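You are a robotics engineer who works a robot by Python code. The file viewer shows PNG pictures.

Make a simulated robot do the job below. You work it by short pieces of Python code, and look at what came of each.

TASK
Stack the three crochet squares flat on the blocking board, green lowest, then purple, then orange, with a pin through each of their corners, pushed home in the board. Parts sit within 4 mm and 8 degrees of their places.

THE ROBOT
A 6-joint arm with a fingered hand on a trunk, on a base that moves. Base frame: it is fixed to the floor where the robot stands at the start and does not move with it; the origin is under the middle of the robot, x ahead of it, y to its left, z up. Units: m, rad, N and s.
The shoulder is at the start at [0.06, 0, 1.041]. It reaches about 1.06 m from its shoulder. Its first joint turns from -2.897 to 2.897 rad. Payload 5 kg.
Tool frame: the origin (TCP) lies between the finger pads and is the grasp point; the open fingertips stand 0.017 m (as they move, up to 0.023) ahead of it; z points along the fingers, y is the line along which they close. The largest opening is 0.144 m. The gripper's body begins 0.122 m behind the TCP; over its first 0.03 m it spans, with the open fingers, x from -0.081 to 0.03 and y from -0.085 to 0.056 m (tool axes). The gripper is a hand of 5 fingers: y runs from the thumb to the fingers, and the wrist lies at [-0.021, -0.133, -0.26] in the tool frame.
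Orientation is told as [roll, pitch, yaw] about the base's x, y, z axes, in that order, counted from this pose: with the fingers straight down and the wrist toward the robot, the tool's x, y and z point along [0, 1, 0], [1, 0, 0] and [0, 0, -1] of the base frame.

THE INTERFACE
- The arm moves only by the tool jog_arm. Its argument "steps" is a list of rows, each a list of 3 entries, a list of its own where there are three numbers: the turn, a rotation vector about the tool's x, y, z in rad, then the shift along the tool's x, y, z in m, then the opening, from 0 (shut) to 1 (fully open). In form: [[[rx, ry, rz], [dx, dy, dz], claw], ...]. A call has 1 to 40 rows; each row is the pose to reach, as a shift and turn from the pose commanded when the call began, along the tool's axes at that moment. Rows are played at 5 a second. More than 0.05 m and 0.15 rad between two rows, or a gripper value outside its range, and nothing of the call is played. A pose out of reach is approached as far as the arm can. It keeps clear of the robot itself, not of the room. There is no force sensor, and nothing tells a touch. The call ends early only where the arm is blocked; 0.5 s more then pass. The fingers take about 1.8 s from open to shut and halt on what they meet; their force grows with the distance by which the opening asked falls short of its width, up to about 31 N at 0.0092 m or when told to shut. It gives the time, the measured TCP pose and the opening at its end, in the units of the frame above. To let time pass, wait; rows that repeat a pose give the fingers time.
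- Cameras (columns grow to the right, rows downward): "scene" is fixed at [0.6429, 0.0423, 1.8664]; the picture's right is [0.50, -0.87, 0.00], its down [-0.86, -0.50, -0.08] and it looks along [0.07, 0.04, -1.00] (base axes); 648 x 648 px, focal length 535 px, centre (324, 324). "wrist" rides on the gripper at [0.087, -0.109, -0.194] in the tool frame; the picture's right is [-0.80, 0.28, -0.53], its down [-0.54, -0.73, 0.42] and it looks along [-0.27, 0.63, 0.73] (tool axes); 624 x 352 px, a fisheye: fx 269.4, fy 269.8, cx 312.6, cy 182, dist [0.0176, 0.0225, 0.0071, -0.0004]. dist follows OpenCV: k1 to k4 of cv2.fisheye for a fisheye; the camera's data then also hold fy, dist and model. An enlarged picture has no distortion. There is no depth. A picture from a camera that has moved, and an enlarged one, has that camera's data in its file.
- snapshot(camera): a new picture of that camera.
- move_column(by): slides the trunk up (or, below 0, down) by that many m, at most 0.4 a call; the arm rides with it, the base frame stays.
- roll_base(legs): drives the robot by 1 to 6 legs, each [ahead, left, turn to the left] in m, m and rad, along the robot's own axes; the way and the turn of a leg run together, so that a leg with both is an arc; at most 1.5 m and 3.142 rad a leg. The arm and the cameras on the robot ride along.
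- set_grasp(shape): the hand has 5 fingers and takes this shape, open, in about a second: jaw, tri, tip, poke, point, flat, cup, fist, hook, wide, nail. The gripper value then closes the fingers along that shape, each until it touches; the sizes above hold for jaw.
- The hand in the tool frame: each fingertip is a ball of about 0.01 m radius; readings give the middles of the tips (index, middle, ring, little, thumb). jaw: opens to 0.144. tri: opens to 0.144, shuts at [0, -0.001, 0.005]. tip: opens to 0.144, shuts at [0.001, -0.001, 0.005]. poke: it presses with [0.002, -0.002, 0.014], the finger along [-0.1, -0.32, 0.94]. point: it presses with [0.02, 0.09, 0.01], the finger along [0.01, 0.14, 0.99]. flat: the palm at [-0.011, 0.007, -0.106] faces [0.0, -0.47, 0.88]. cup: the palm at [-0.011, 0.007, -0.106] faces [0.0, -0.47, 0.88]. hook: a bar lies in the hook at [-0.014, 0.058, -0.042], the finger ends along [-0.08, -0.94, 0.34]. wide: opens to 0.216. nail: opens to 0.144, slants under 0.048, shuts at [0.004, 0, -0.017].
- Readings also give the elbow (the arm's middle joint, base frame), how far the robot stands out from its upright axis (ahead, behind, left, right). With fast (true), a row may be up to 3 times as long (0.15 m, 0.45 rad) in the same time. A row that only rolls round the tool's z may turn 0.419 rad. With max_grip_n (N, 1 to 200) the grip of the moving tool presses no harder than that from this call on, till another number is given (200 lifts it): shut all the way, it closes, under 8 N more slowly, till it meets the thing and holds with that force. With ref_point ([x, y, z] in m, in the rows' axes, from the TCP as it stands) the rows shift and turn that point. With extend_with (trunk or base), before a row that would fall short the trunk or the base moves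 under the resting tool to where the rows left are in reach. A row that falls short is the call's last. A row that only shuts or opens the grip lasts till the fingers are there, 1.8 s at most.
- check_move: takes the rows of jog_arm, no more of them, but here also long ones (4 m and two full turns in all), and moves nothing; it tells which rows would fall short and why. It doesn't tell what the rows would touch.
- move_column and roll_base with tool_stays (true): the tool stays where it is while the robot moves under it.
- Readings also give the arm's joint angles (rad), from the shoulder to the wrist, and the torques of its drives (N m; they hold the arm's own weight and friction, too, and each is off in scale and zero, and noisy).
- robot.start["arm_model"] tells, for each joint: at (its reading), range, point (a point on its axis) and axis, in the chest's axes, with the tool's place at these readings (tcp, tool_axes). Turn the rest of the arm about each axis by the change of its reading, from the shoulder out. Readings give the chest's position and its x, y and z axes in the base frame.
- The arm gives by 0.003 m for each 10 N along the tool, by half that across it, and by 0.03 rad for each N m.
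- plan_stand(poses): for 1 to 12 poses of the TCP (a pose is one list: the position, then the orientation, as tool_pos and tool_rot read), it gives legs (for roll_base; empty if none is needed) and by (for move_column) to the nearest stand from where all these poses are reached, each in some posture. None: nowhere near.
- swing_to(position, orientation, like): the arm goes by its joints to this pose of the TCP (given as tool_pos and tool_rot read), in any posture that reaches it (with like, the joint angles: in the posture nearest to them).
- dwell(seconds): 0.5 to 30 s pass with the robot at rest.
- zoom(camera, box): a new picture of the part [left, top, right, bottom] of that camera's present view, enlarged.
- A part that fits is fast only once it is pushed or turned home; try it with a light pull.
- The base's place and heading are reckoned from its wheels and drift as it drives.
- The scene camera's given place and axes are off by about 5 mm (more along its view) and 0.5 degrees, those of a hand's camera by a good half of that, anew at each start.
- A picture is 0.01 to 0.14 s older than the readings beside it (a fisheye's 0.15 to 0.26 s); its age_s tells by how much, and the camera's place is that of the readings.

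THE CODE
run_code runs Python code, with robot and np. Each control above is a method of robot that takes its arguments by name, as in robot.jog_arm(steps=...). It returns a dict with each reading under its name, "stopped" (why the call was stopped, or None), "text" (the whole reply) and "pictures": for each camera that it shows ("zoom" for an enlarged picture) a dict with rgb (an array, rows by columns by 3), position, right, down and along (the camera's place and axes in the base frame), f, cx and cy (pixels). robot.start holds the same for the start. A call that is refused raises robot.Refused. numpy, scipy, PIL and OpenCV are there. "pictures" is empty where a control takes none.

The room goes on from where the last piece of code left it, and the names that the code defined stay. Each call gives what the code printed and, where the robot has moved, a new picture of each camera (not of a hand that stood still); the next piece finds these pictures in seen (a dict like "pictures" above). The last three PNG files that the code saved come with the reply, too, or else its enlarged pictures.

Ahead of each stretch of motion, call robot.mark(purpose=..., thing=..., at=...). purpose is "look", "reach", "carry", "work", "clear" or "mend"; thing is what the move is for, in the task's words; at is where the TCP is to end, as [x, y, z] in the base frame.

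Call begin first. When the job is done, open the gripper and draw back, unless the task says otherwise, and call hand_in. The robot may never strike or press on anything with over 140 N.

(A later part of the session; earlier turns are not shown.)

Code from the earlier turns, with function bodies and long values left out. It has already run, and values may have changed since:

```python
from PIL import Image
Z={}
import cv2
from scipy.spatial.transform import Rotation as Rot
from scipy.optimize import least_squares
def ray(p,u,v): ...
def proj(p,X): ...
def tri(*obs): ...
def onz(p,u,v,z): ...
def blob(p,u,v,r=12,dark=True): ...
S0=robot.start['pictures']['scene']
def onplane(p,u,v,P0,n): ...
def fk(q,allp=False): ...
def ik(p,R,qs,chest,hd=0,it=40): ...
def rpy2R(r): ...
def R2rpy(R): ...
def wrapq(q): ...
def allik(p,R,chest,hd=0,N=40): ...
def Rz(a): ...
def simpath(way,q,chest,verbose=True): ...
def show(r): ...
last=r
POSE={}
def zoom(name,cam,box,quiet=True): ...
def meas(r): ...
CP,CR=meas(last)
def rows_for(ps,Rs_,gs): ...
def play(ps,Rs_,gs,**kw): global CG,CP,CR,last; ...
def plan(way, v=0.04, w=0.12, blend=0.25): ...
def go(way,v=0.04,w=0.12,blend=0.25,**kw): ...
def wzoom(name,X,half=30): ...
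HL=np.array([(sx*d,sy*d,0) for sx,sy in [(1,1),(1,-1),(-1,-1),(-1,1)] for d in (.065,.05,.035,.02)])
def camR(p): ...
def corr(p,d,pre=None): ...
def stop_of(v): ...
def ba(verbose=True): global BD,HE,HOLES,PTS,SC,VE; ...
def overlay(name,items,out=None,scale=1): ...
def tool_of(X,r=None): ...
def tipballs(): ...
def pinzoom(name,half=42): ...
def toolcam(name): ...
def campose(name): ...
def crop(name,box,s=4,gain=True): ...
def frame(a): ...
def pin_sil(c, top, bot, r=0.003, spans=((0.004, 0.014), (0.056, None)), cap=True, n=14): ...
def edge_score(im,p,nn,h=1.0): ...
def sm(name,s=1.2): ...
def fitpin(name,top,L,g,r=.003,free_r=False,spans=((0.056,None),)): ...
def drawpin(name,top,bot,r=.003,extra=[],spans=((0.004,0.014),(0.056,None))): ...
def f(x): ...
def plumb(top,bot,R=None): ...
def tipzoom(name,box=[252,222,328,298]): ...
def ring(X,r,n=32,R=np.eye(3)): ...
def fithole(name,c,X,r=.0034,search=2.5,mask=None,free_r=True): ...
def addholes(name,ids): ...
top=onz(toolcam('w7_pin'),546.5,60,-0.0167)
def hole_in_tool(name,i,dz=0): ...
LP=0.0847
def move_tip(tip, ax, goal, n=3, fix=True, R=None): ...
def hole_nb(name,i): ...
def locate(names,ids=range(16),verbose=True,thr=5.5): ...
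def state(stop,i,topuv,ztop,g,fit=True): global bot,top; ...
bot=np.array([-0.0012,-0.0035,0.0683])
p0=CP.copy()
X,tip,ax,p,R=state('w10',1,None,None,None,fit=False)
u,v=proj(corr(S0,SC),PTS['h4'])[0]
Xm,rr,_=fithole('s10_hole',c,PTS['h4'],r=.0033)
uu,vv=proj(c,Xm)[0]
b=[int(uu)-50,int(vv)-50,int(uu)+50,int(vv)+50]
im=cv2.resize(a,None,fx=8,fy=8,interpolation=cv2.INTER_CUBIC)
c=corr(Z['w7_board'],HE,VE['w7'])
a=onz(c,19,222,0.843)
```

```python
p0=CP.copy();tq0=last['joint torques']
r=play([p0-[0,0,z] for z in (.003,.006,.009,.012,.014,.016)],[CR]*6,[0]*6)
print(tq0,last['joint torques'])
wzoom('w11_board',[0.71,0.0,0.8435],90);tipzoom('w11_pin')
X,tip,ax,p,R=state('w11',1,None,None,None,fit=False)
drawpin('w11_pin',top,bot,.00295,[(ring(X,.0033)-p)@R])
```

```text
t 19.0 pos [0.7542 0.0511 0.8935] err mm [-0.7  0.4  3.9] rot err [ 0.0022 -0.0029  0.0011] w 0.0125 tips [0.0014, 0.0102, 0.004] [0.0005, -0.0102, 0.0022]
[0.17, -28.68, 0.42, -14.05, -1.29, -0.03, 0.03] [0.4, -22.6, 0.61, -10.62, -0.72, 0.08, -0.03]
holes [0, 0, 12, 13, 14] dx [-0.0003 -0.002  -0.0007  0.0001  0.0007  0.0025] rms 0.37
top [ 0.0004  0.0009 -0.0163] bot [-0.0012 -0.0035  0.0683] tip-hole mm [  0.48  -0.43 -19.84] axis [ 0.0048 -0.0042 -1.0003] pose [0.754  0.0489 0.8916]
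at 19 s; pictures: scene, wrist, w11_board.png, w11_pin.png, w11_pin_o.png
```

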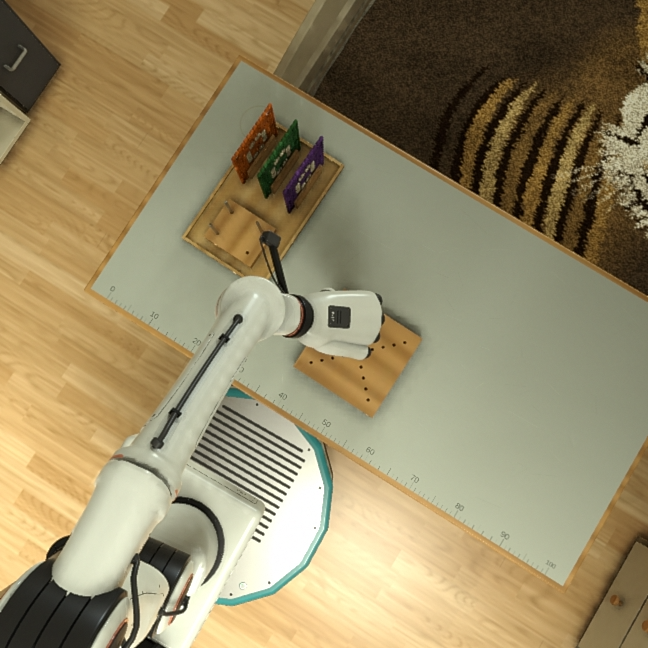

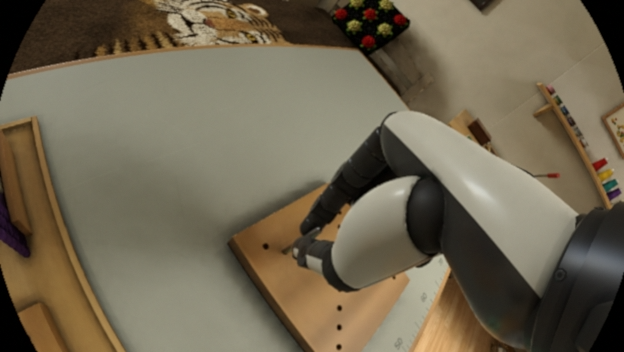

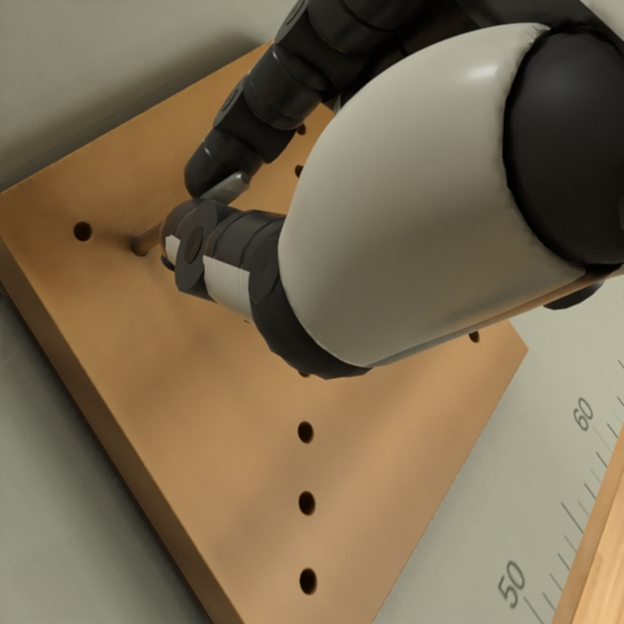

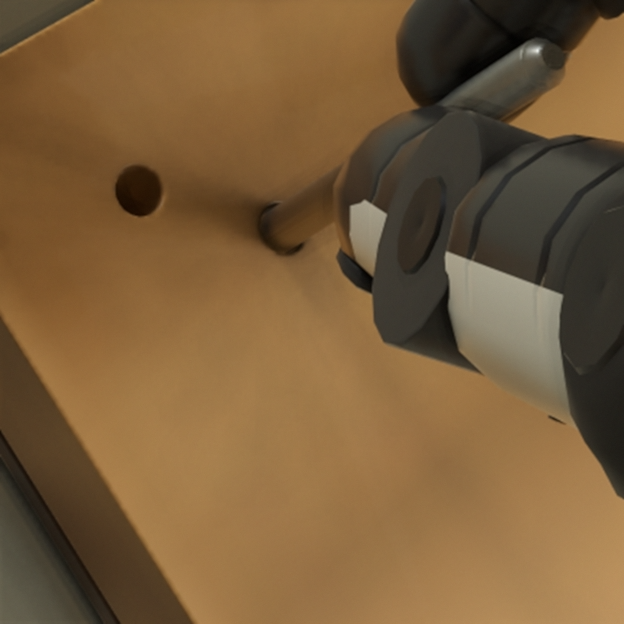

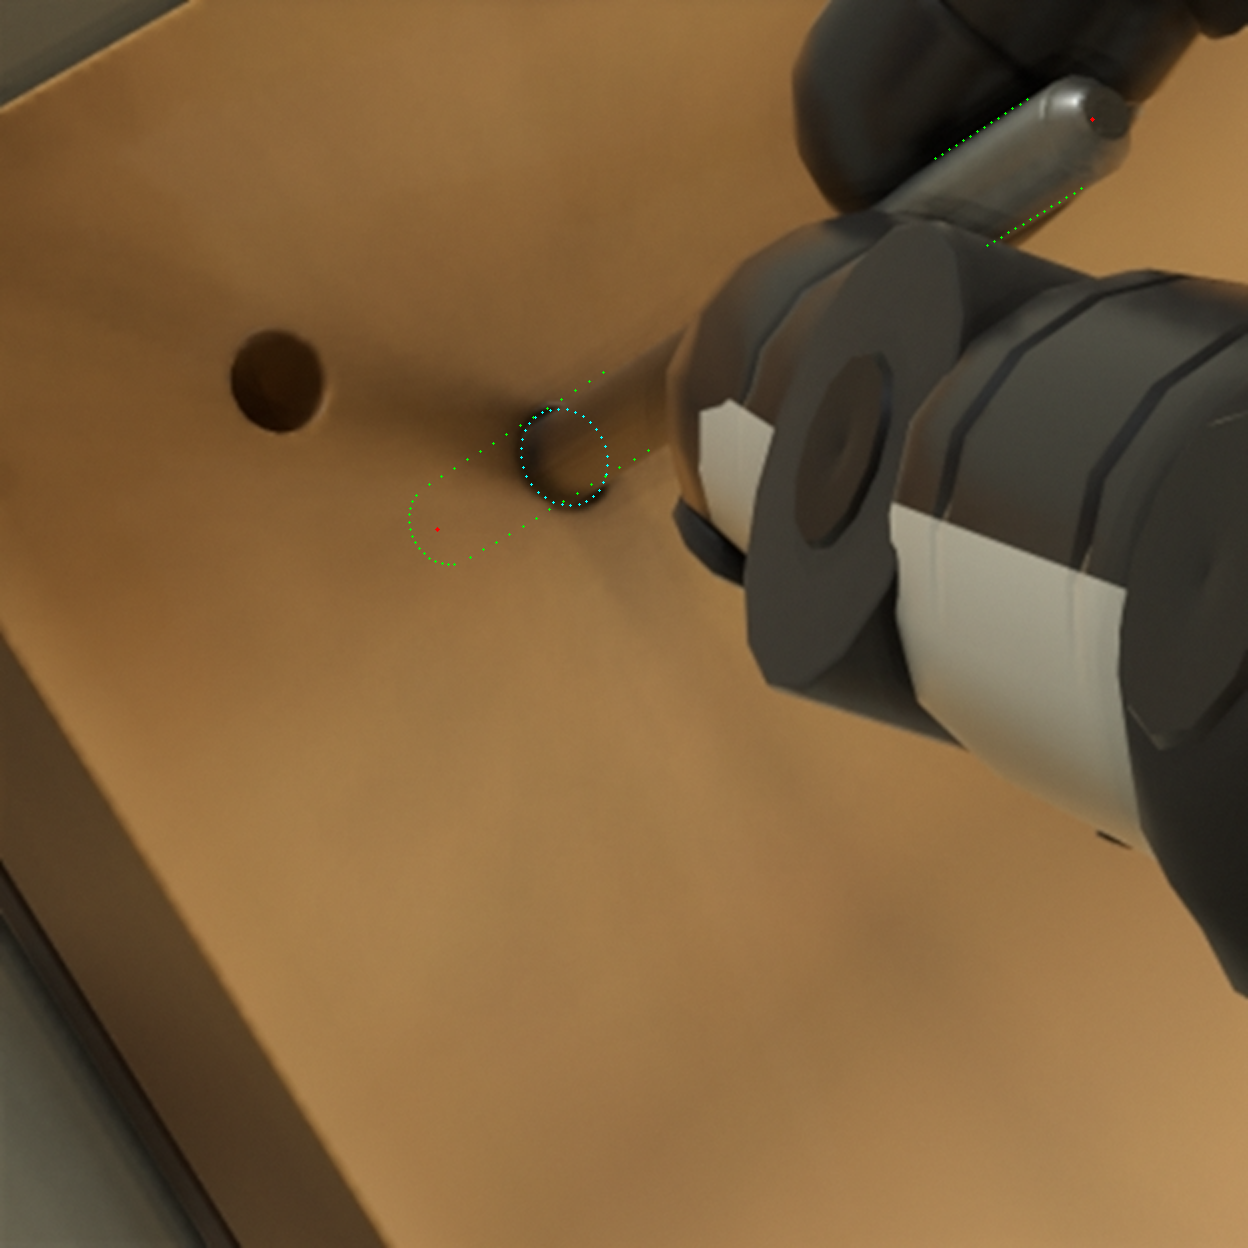

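```python
def topuv(name,g):
    # centre of the pin's flat top, by its rim
    c=toolcam(name);im=sm(name,1.0);z=-0.0165
    def f(x):
        Y=np.r_[x*1e-3,z];p=proj(c,ring(Y,.0015));q=proj(c,ring(Y,.0016))-p
        return -edge_score(im,p,q/np.linalg.norm(q,axis=1)[:,None]).mean()
    x0=onz(c,*g,z)[:2]*1e3
    best=min((x0+[a,b] for a in np.arange(-.6,.61,.1) for b in np.arange(-.6,.61,.1)),key=f)
    return proj(c,np.r_[best*1e-3,z])[0]
def standing(stop,i,g):
    p,R=locate([stop+'_pin',stop+'_board']);c=toolcam(stop+'_pin');uv=topuv(stop+'_pin',g)
    o,d=ray(c,*uv);o=p+R@o;d=R@d;X=PTS[f'h{i}']
    t=(X[:2]-o[:2])@d[:2]/(d[:2]@d[:2]);T=o+t*d
    print('top uv',uv.round(1),'top over board if plumb (mm)',((T-X)*1e3).round(2),'tcp',p)
standing('w10',1,(547,60));standing('w11',1,(553,56))
p0=CP.copy()
r=play([p0+[0,0,z] for z in (.003,.0055,.0065)],[CR]*3,[0]*3)
print(last['joint torques'])
wzoom('w12_board',[0.71,0.0,0.8435],90);tipzoom('w12_pin')
standing('w12',1,(551,57))
```

```text
holes [0, 0, 2, 7, 12, 13, 14, 15] dx [ 0.0003 -0.0014  0.0009 -0.0018  0.0024 -0.0013] rms 15.24
top uv [548.4  60.9] top over board if plumb (mm) [ 0.06 -0.01 78.54] tcp [0.7542 0.0494 0.9057]
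holes [0, 0, 12, 13, 14] dx [-0.0003 -0.002  -0.0007  0.0001  0.0007  0.0025] rms 0.37
top uv [553.5  57.2] top over board if plumb (mm) [-0.07  0.01 66.24] tcp [0.754  0.0489 0.8916]
t 19.9 pos [0.7539 0.0496 0.8956] err mm [-1.  -1.1 -0.5] rot err [ 0.0021 -0.0007  0.0009] w 0.0126 tips [0.0014, 0.0102, 0.004] [0.0005, -0.0102, 0.0022]
[-0.52, -28.22, 0.49, -14.22, -1.16, 0.21, -0.02]
holes [0, 0, 8, 12, 13, 14] dx [-0.0008 -0.0012 -0.0022 -0.0004 -0.0016  0.0019] rms 0.59
top uv [549.4  59.5] top over board if plumb (mm) [-0.17  0.02 66.5 ] tcp [0.754  0.0492 0.8931]
at 20 s; pictures: scene, wrist, w12_board.png, w12_pin.png
```

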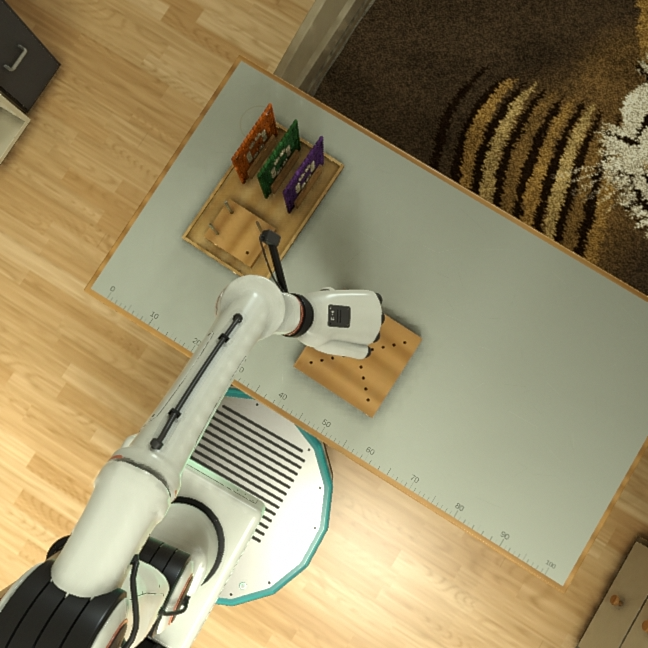

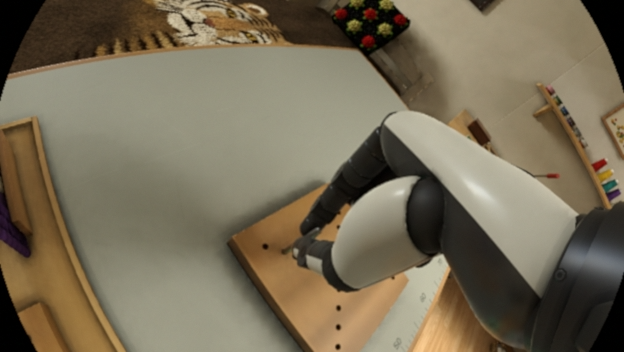

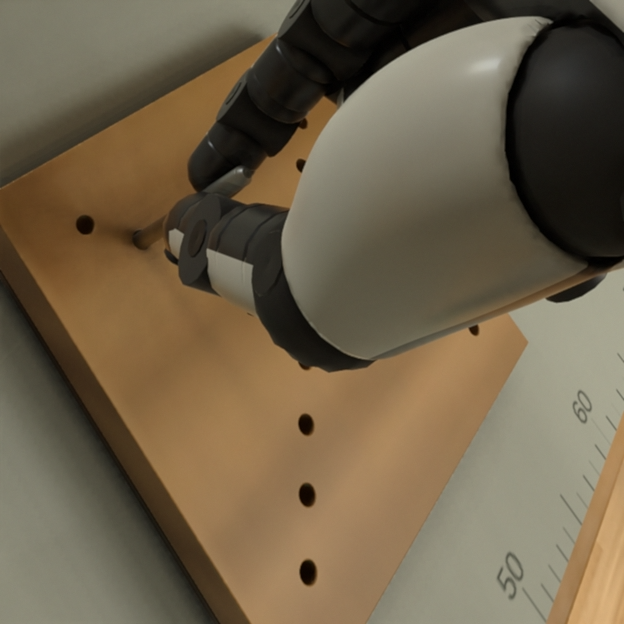

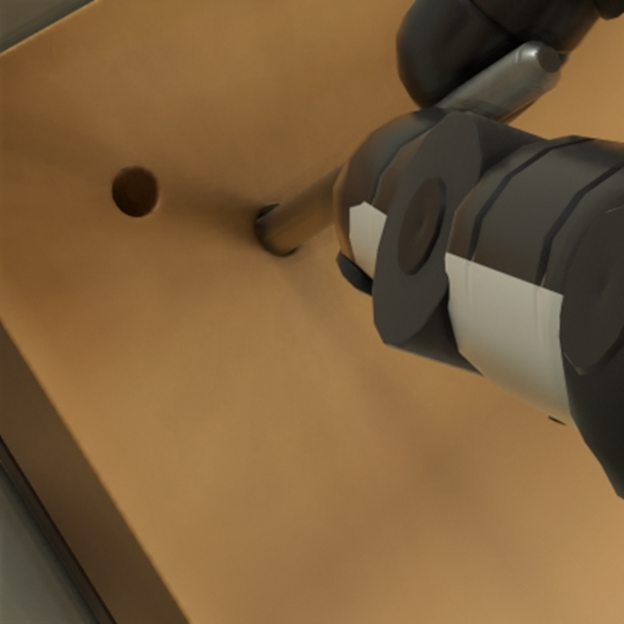

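```python
p0=CP.copy()
r=play([p0+[0,0,z] for z in (.0015,.0025)],[CR]*2,[0]*2)
print(last['joint torques'])
wzoom('w13_board',[0.71,0.0,0.8435],90);tipzoom('w13_pin')
standing('w13',1,(548,60))
```

```text
t 20.6 pos [0.754  0.0511 0.8972] err mm [-0.9  0.4 -1.4] rot err [ 0.0021 -0.0007  0.0009] w 0.0126 tips [0.0014, 0.0102, 0.004] [0.0005, -0.0102, 0.0022]
[0.0, -28.98, 0.61, -14.28, -1.1, 0.18, -0.03]
holes [0, 0, 12, 13, 14] dx [ 0.0002 -0.002  -0.001  -0.0003  0.0002  0.0016] rms 0.51
top uv [547.3  59.6] top over board if plumb (mm) [ 0.38 -0.05 67.74] tcp [0.7544 0.0496 0.8952]
at 21 s; pictures: scene, wrist, w13_board.png, w13_pin.png
```

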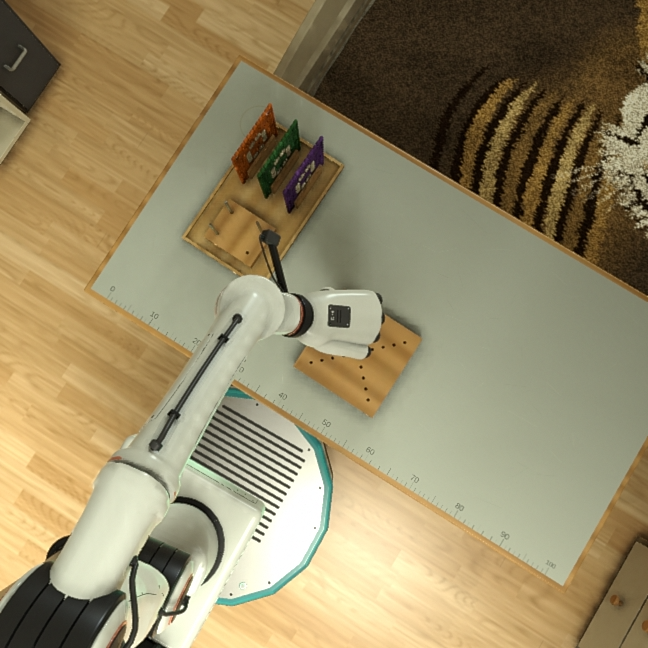

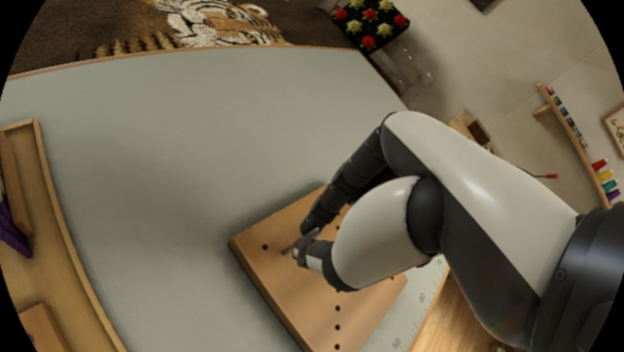

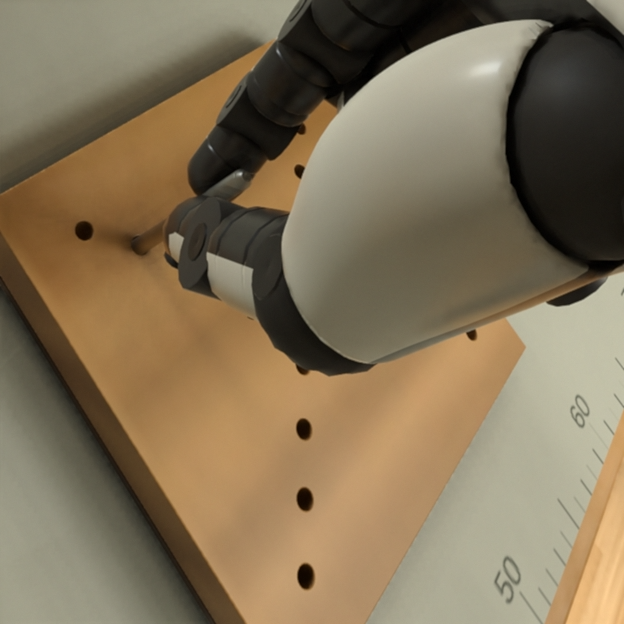

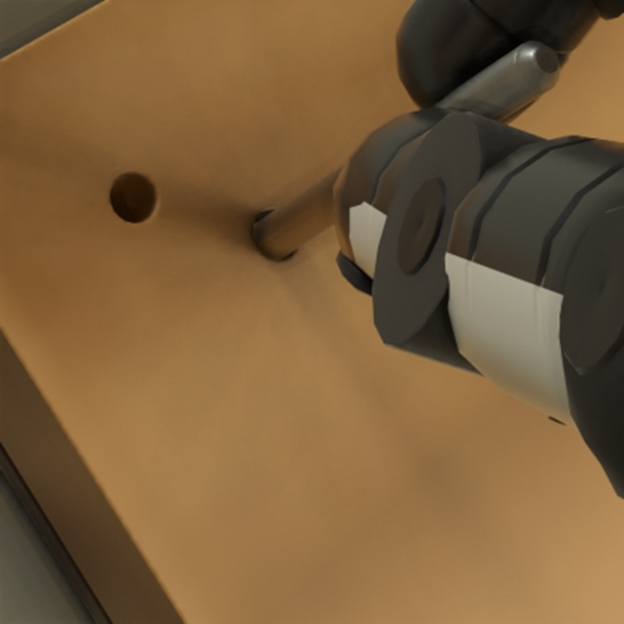

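```python
p0=CP.copy()
r=play([p0-[0,0,z] for z in (.003,.006,.009,.012,.015,.017)],[CR]*6,[0]*6,max_grip_n=28)
print(last['joint torques'])
wzoom('w14_board',[0.71,0.0,0.8435],90);tipzoom('w14_pin')
standing('w14',1,(556,55))
```

```text
t 22.3 pos [0.7557 0.0504 0.8819] err mm [ 0.8 -0.3  0.3] rot err [ 0.0012 -0.0011  0.0019] w 0.0012 tips [0.0027, 0.0057, 0.0048] [0.0004, -0.0096, 0.0036]
[0.83, -27.04, 0.18, -11.57, -0.96, 1.06, -0.1]
holes [0, 8, 12, 13, 14] dx [ 0.0012  0.0057 -0.0003  0.0011 -0.0003  0.0221] rms 0.46
top uv [561.3  53.9] top over board if plumb (mm) [ 1.92 -0.19 48.56] tcp [0.757  0.0569 0.8819]
at 22 s; pictures: scene, wrist, w14_board.png, w14_pin.png
```

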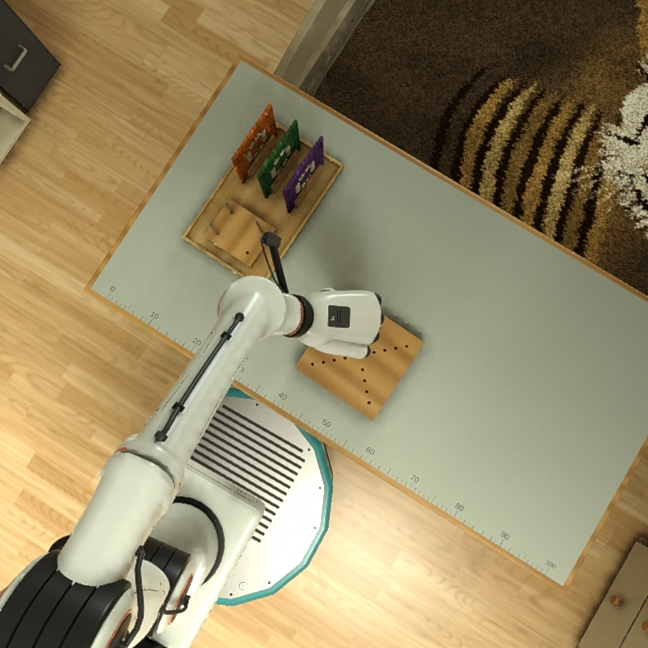

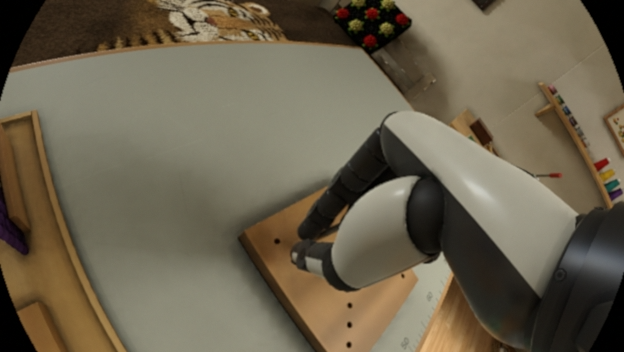

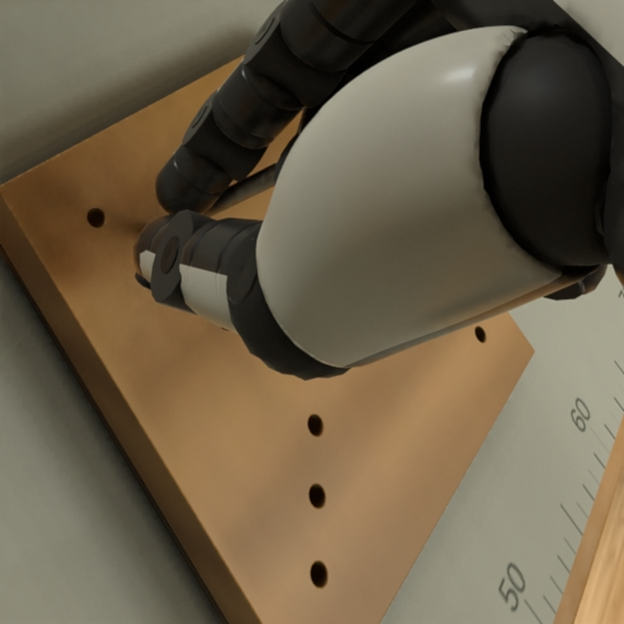

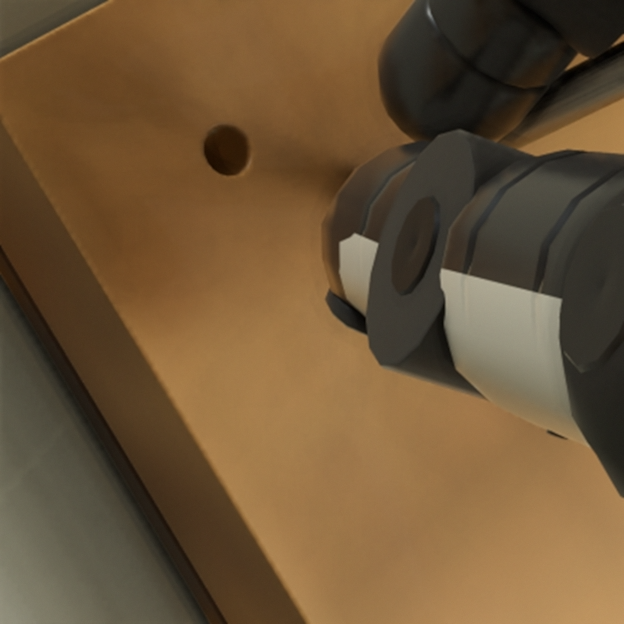

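```python
robot.mark(purpose='clear',thing='first pin',at=[0.757,0.053,0.945])
p0=CP.copy();sx=CR[:,0]*0.002
r=play([p0,p0+sx,p0+sx+[0,0,.012],p0+sx+[0,0,.035],p0+sx+[0,0,.056],p0+sx+[0,0,.065]],[CR]*6,[0.2]*6,max_grip_n=12)
print(last['joint torques'])
wzoom('w15_board',[0.71,0.0,0.8435],90);tipzoom('w15_pin',[235,215,325,305])
```

```text
t 24.6 pos [0.756  0.0513 0.9455] err mm [-0.7 -0.3 -1.2] rot err [ 0.0008 -0.0002 -0.0011] w 0.0296 tips [-0.0002, 0.0243, 0.0063] [-0.0002, -0.0252, 0.0041]
[0.04, -26.9, 0.44, -15.41, -1.25, -0.24, -0.02]
at 25 s; pictures: scene, wrist, w15_board.png, w15_pin.png
```

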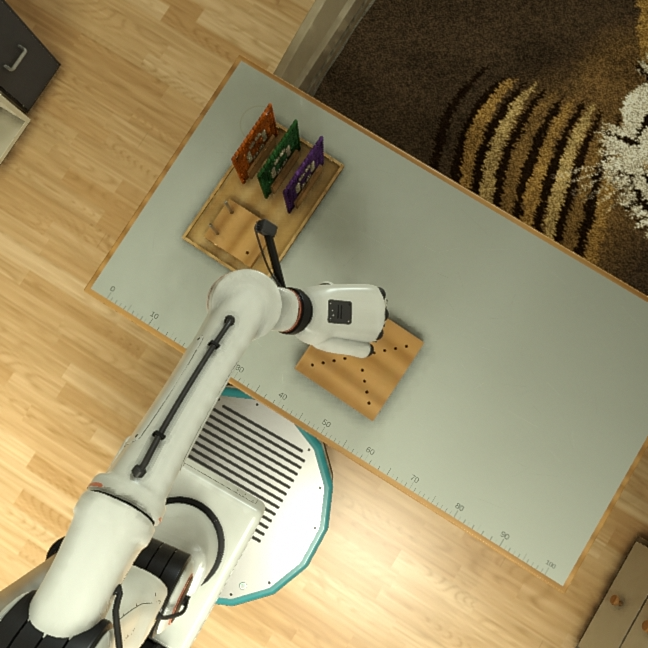

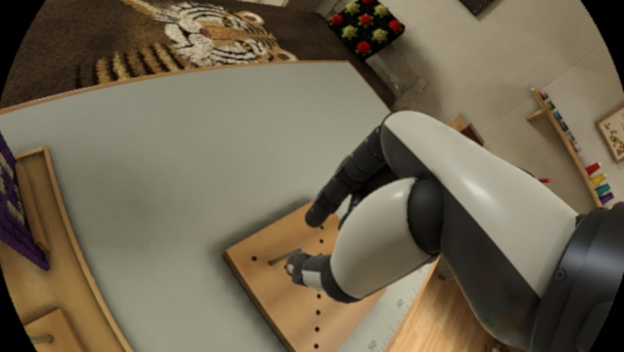

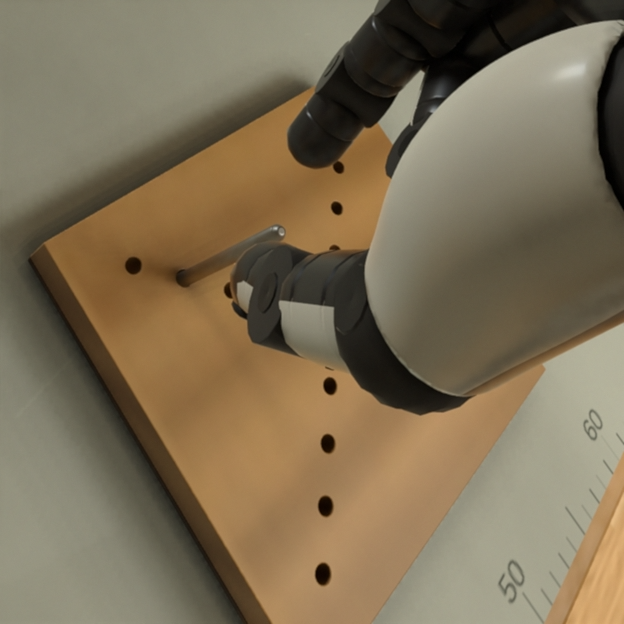

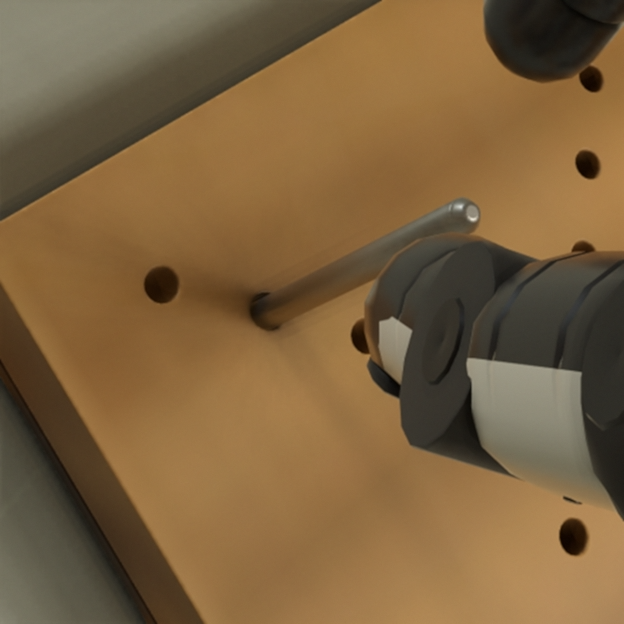

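```python
def boardfit(obs,x0=None):
    # obs: (camera, hole index, uv)
    def Hs(x):return HL@Rz(x[2]).T+[x[0],x[1],BD[2]]
    s=least_squares(lambda x:np.concatenate([proj(c,Hs(x)[i])[0]-uv for c,i,uv in obs]),BD[[0,1,3]],loss='soft_l1',f_scale=.5,x_scale=1e-3)
    print('board',s.x,'rms',np.sqrt(np.mean(s.fun**2)).round(2),len(obs));return s.x
def setboard(x):
    BD[[0,1,3]]=x;H=HL@Rz(x[2]).T+BD[:3]
    for i in range(16):PTS[f'h{i}']=H[i]
def scene_board(name,search=3):
    zoom(name,'scene',[288,283,428,423]);c=corr(Z[name],SC);ob=[]
    for i in range(16):
        uv=proj(c,PTS[f'h{i}'])[0]
        w=Z[name]['rgb'][int(uv[1])-16:int(uv[1])+17,int(uv[0])-16:int(uv[0])+17].astype(float)
        edge=np.r_[w[0],w[-1],w[:,0],w[:,-1]]
        if (edge[:,0]-edge[:,2]).min()<35 or w[...,0].min()>45:continue
        b=blob(Z[name],*uv,r=16)
        if abs(b[2]-16.5)<1:ob.append((c,i,np.array(b[:2])))
    print([o[1] for o in ob]);return boardfit(ob)
BD0=BD.copy()
cw=corr(Z['w15_board'],HE)
x=boardfit([(cw,i,np.array(blob(Z['w15_board'],*a,r=12)[:2])) for i,a in {0:(133,265),12:(323,574),13:(325,506),14:(328,443),15:(330,386),6:(337,208)}.items()])
setboard(x)
x=scene_board('s15');setboard(x);print(BD0)
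p,R=locate(['w15_pin','w15_board'])
o,d=ray(toolcam('w15_pin'),473,213.5);o=p+R@o;d=R@d
for h in (.065,.0663,.0675):print(h,((o+d*(BD[2]+h-o[2])/d[2]-PTS['h1'])*1e3).round(2))
```

```text
board [ 0.6966 -0.0008 -0.0731] rms 0.35 6
[4, 5, 6, 8, 9, 10, 11, 12, 13, 14, 15]
board [ 0.6973 -0.0032 -0.074 ] rms 0.08 11
[ 0.701   0.0022  0.843  -0.0607]
holes [0, 2, 5, 6, 15, 0, 12, 13, 14, 15] dx [-0.0005 -0.0022 -0.0011 -0.0001 -0.0021  0.0022] rms 1.11
0.065 [-4.62 -4.73 65.  ]
0.0663 [-4.47 -3.81 66.3 ]
0.0675 [-4.33 -2.95 67.5 ]
at 25 s; pictures: s15.png
```

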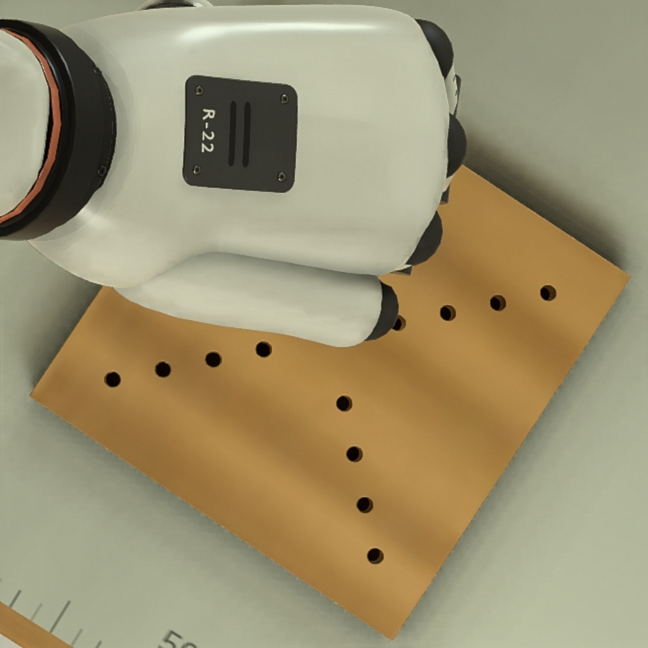

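```python
T=o+d*(BD[2]+.0663-o[2])/d[2]
VAL=np.array([0.0012,-0.0015,0.0105])
cur=p+R@VAL
robot.mark(purpose='work',thing='first pin',at=(PTS['h1']+[0,0,.0768]).tolist())
p0=CP.copy();Tp=PTS['h1']+[0,0,.0663]
pts=[T+[0,0,.018],T+[0,0,.012],T+[0,0,.007],T+[0,0,.003],T+[0,0,-.001],T+[0,0,-.002],(T+Tp)/2+[0,0,-.002],Tp+[0,0,-.002]]
r=play([p0+(x-cur) for x in pts],[CR]*8,[0.1,0,0,0,0,0,0,0])
print(last['joint torques'])
wzoom('w16_board',[0.71,0.0,0.8435],90);tipzoom('w16_pin')
p,R=locate(['w16_pin','w16_board']);print(p+R@VAL-PTS['h1'])
drawpin('w16_pin',R.T@(Tp-p),R.T@(PTS['h1']-p),.003,[(ring(PTS['h1'],.0033)-p)@R],spans=((0.02,None),))
```

```text
t 26.6 pos [0.7509 0.0437 0.9221] err mm [-0.8  0.4  1.7] rot err [ 0.0008 -0.0002 -0.0011] w 0.0001 tips [0.0031, 0.0048, 0.0052] [0.0003, -0.0093, 0.0041]
[-0.67, -26.01, 0.43, -14.12, -0.91, -0.66, -0.02]
holes [0, 2, 3, 15, 0, 2, 3, 8, 12, 13, 14, 15] dx [-0.0003 -0.0019 -0.0011 -0.0002 -0.0008  0.0037] rms 0.79
[0.0002 0.0007 0.0663]
at 27 s; pictures: scene, wrist, w16_board.png, w16_pin.png, w16_pin_o.png
```

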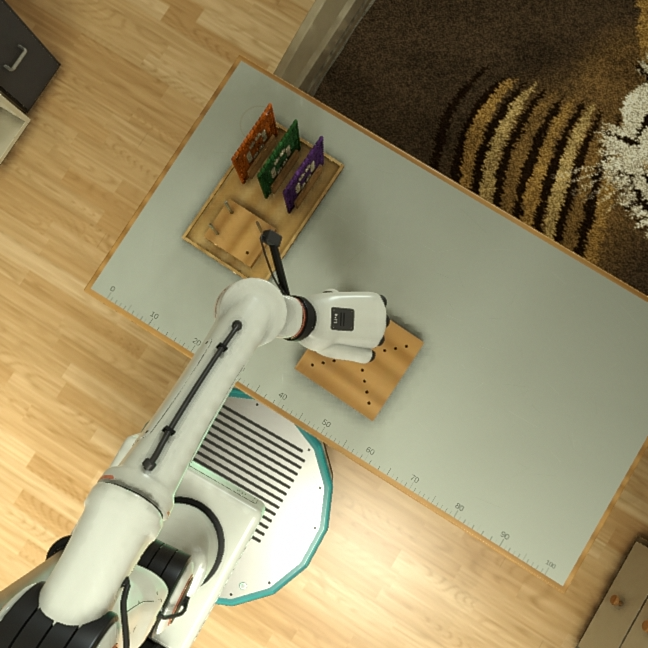

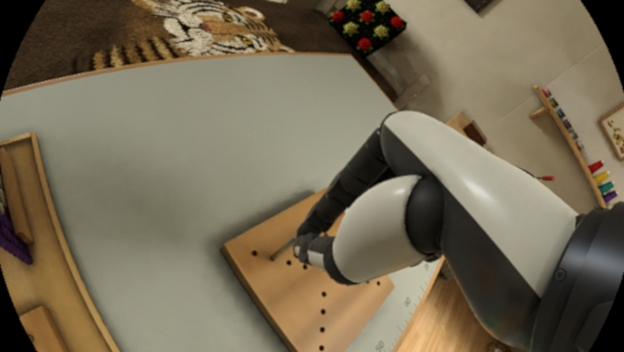

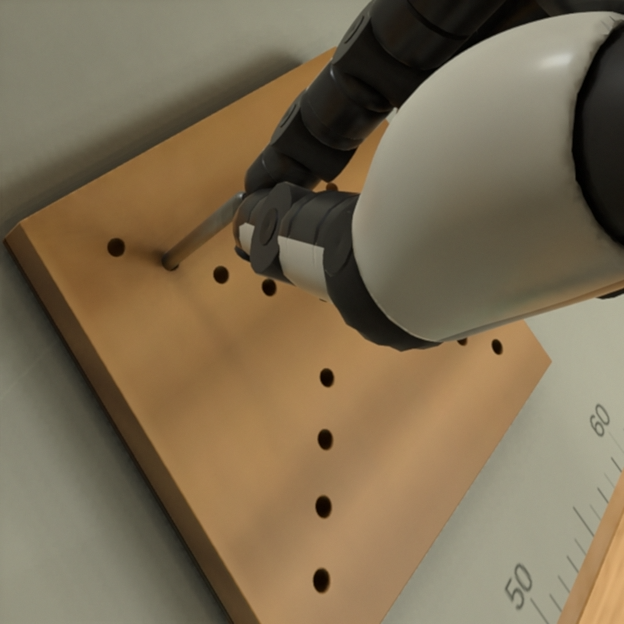

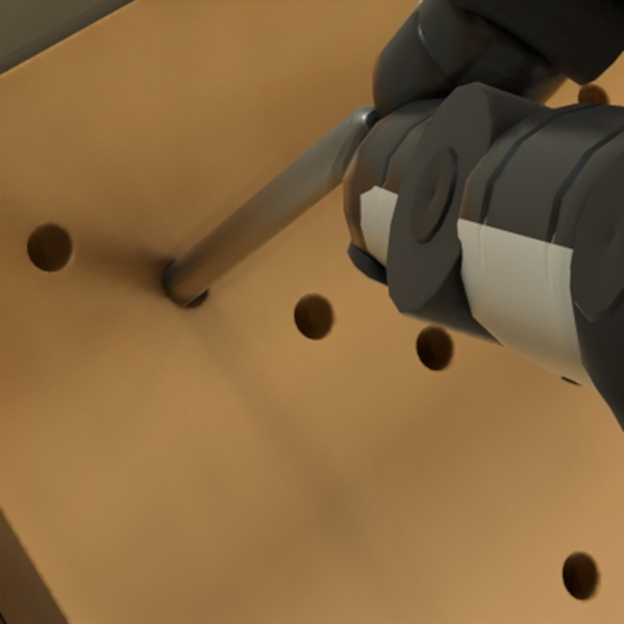

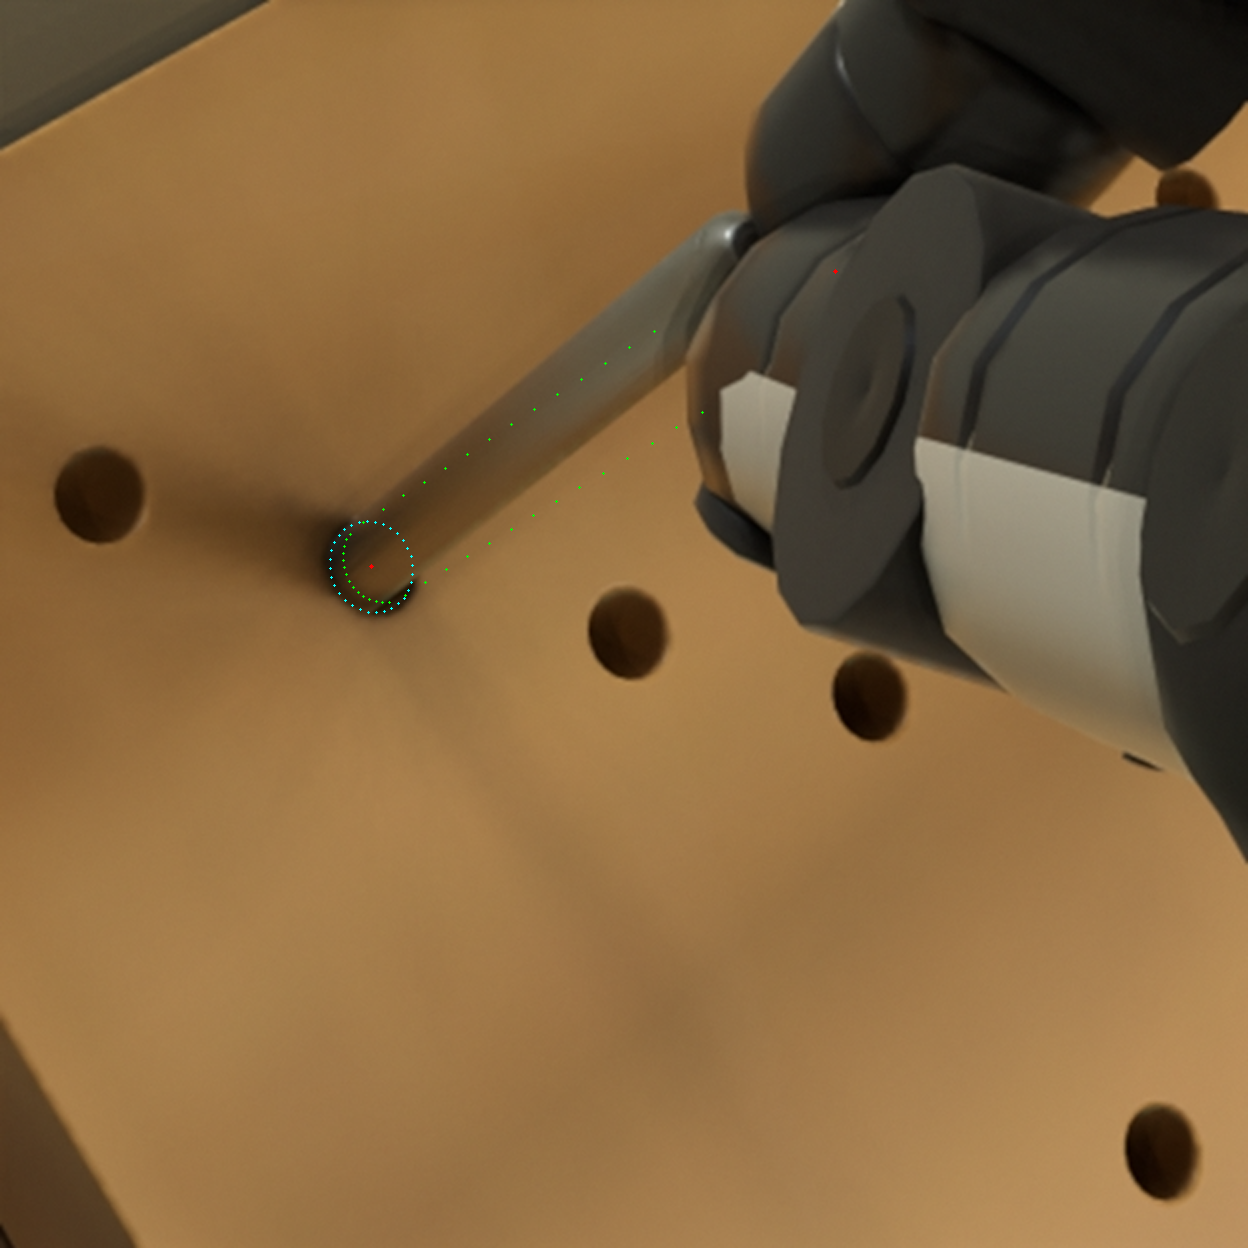

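```python
o,d=ray(toolcam('w16_pin'),373,118.5);o=p+R@o;d=R@d
for h in (.065,.0663,.0675):
    T=o+d*(BD[2]+h-o[2])/d[2];print(h,((T-PTS['h1'])*1e3).round(2),R.T@(T-p))
T=o+d*(BD[2]+.0661-o[2])/d[2]
tips=np.array([last['fingertips'][0],last['fingertips'][4]])
im=cv2.resize(Z['w16_pin']['rgb'],None,fx=2,fy=2,interpolation=cv2.INTER_CUBIC);c=toolcam('w16_pin')
for X in tips:
    dd=X-c['position'];dd/=np.linalg.norm(dd);a,b=frame(dd);t=np.linspace(0,6.28,50)
    for u,v in proj(c,X+.009*(np.outer(np.cos(t),a)+np.outer(np.sin(t),b))):cv2.circle(im,(int(2*u),int(2*v)),2,(0,255,0),-1)
Image.fromarray((255*(im[:700,500:1200]/255)**.6).astype(np.uint8)).save('c.png')
```

```text
0.065 [ 5.    2.94 65.  ] [ 0.0065 -0.0014  0.0119]
0.0663 [ 5.08  3.87 66.3 ] [ 0.0071 -0.0021  0.0106]
0.0675 [ 5.16  4.74 67.5 ] [ 0.0075 -0.0028  0.0094]
at 27 s; pictures: c.png
```

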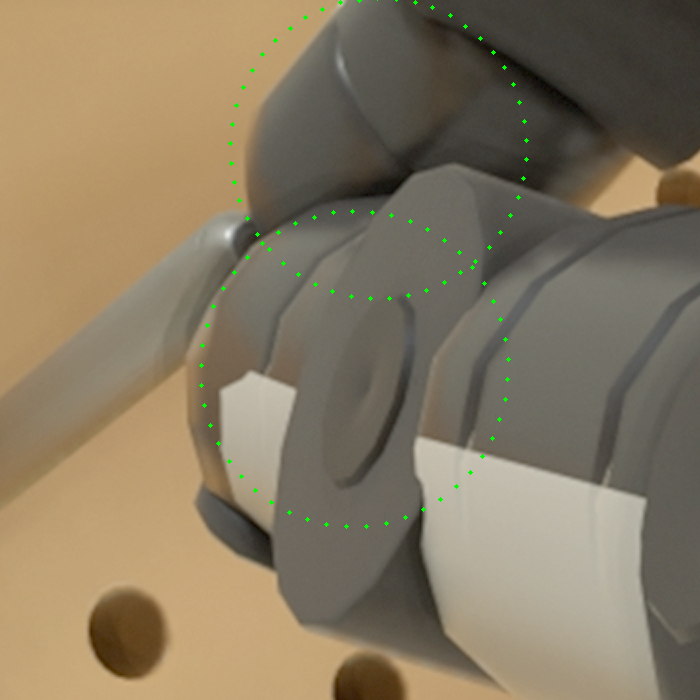

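```python
robot.mark(purpose='mend',thing='first pin',at=(PTS['h1']+[0,0,.0768]).tolist())
cur=p+R@VAL;p0=CP.copy()
pts=[cur+[0,0,.006],T+[0,0,.006],T+[0,0,.003],T+[0,0,0],T+[0,0,-.003]]
r=play([p0+(x-cur) for x in pts],[CR]*5,[0]*5)
print(last['joint torques'])
wzoom('w17_board',[0.71,0.0,0.8435],90);tipzoom('w17_pin')
p,R=locate(['w17_pin','w17_board']);print(p+R@VAL-PTS['h1'])
drawpin('w17_pin',R.T@(T-p),R.T@(PTS['h1']-p),.003,[(ring(PTS['h1'],.0033)-p)@R],spans=((0.02,None),))
```

```text
t 28.1 pos [0.758  0.0471 0.9217] err mm [1.4 0.7 4.5] rot err [ 0.0017 -0.002   0.002 ] w 0.0001 tips [0.003, 0.004, 0.006] [-0.0014, -0.008, 0.004]
[-0.21, -21.5, 0.39, -10.02, -0.64, 0.14, -0.15]
holes [0, 2, 3, 0, 2, 3, 8, 9, 12, 13, 14, 15] dx [-0.0007 -0.001  -0.0001  0.0006 -0.0025  0.0018] rms 0.64
[0.0073 0.0044 0.0678]
at 28 s; pictures: scene, wrist, w17_board.png, w17_pin.png, w17_pin_o.png
```

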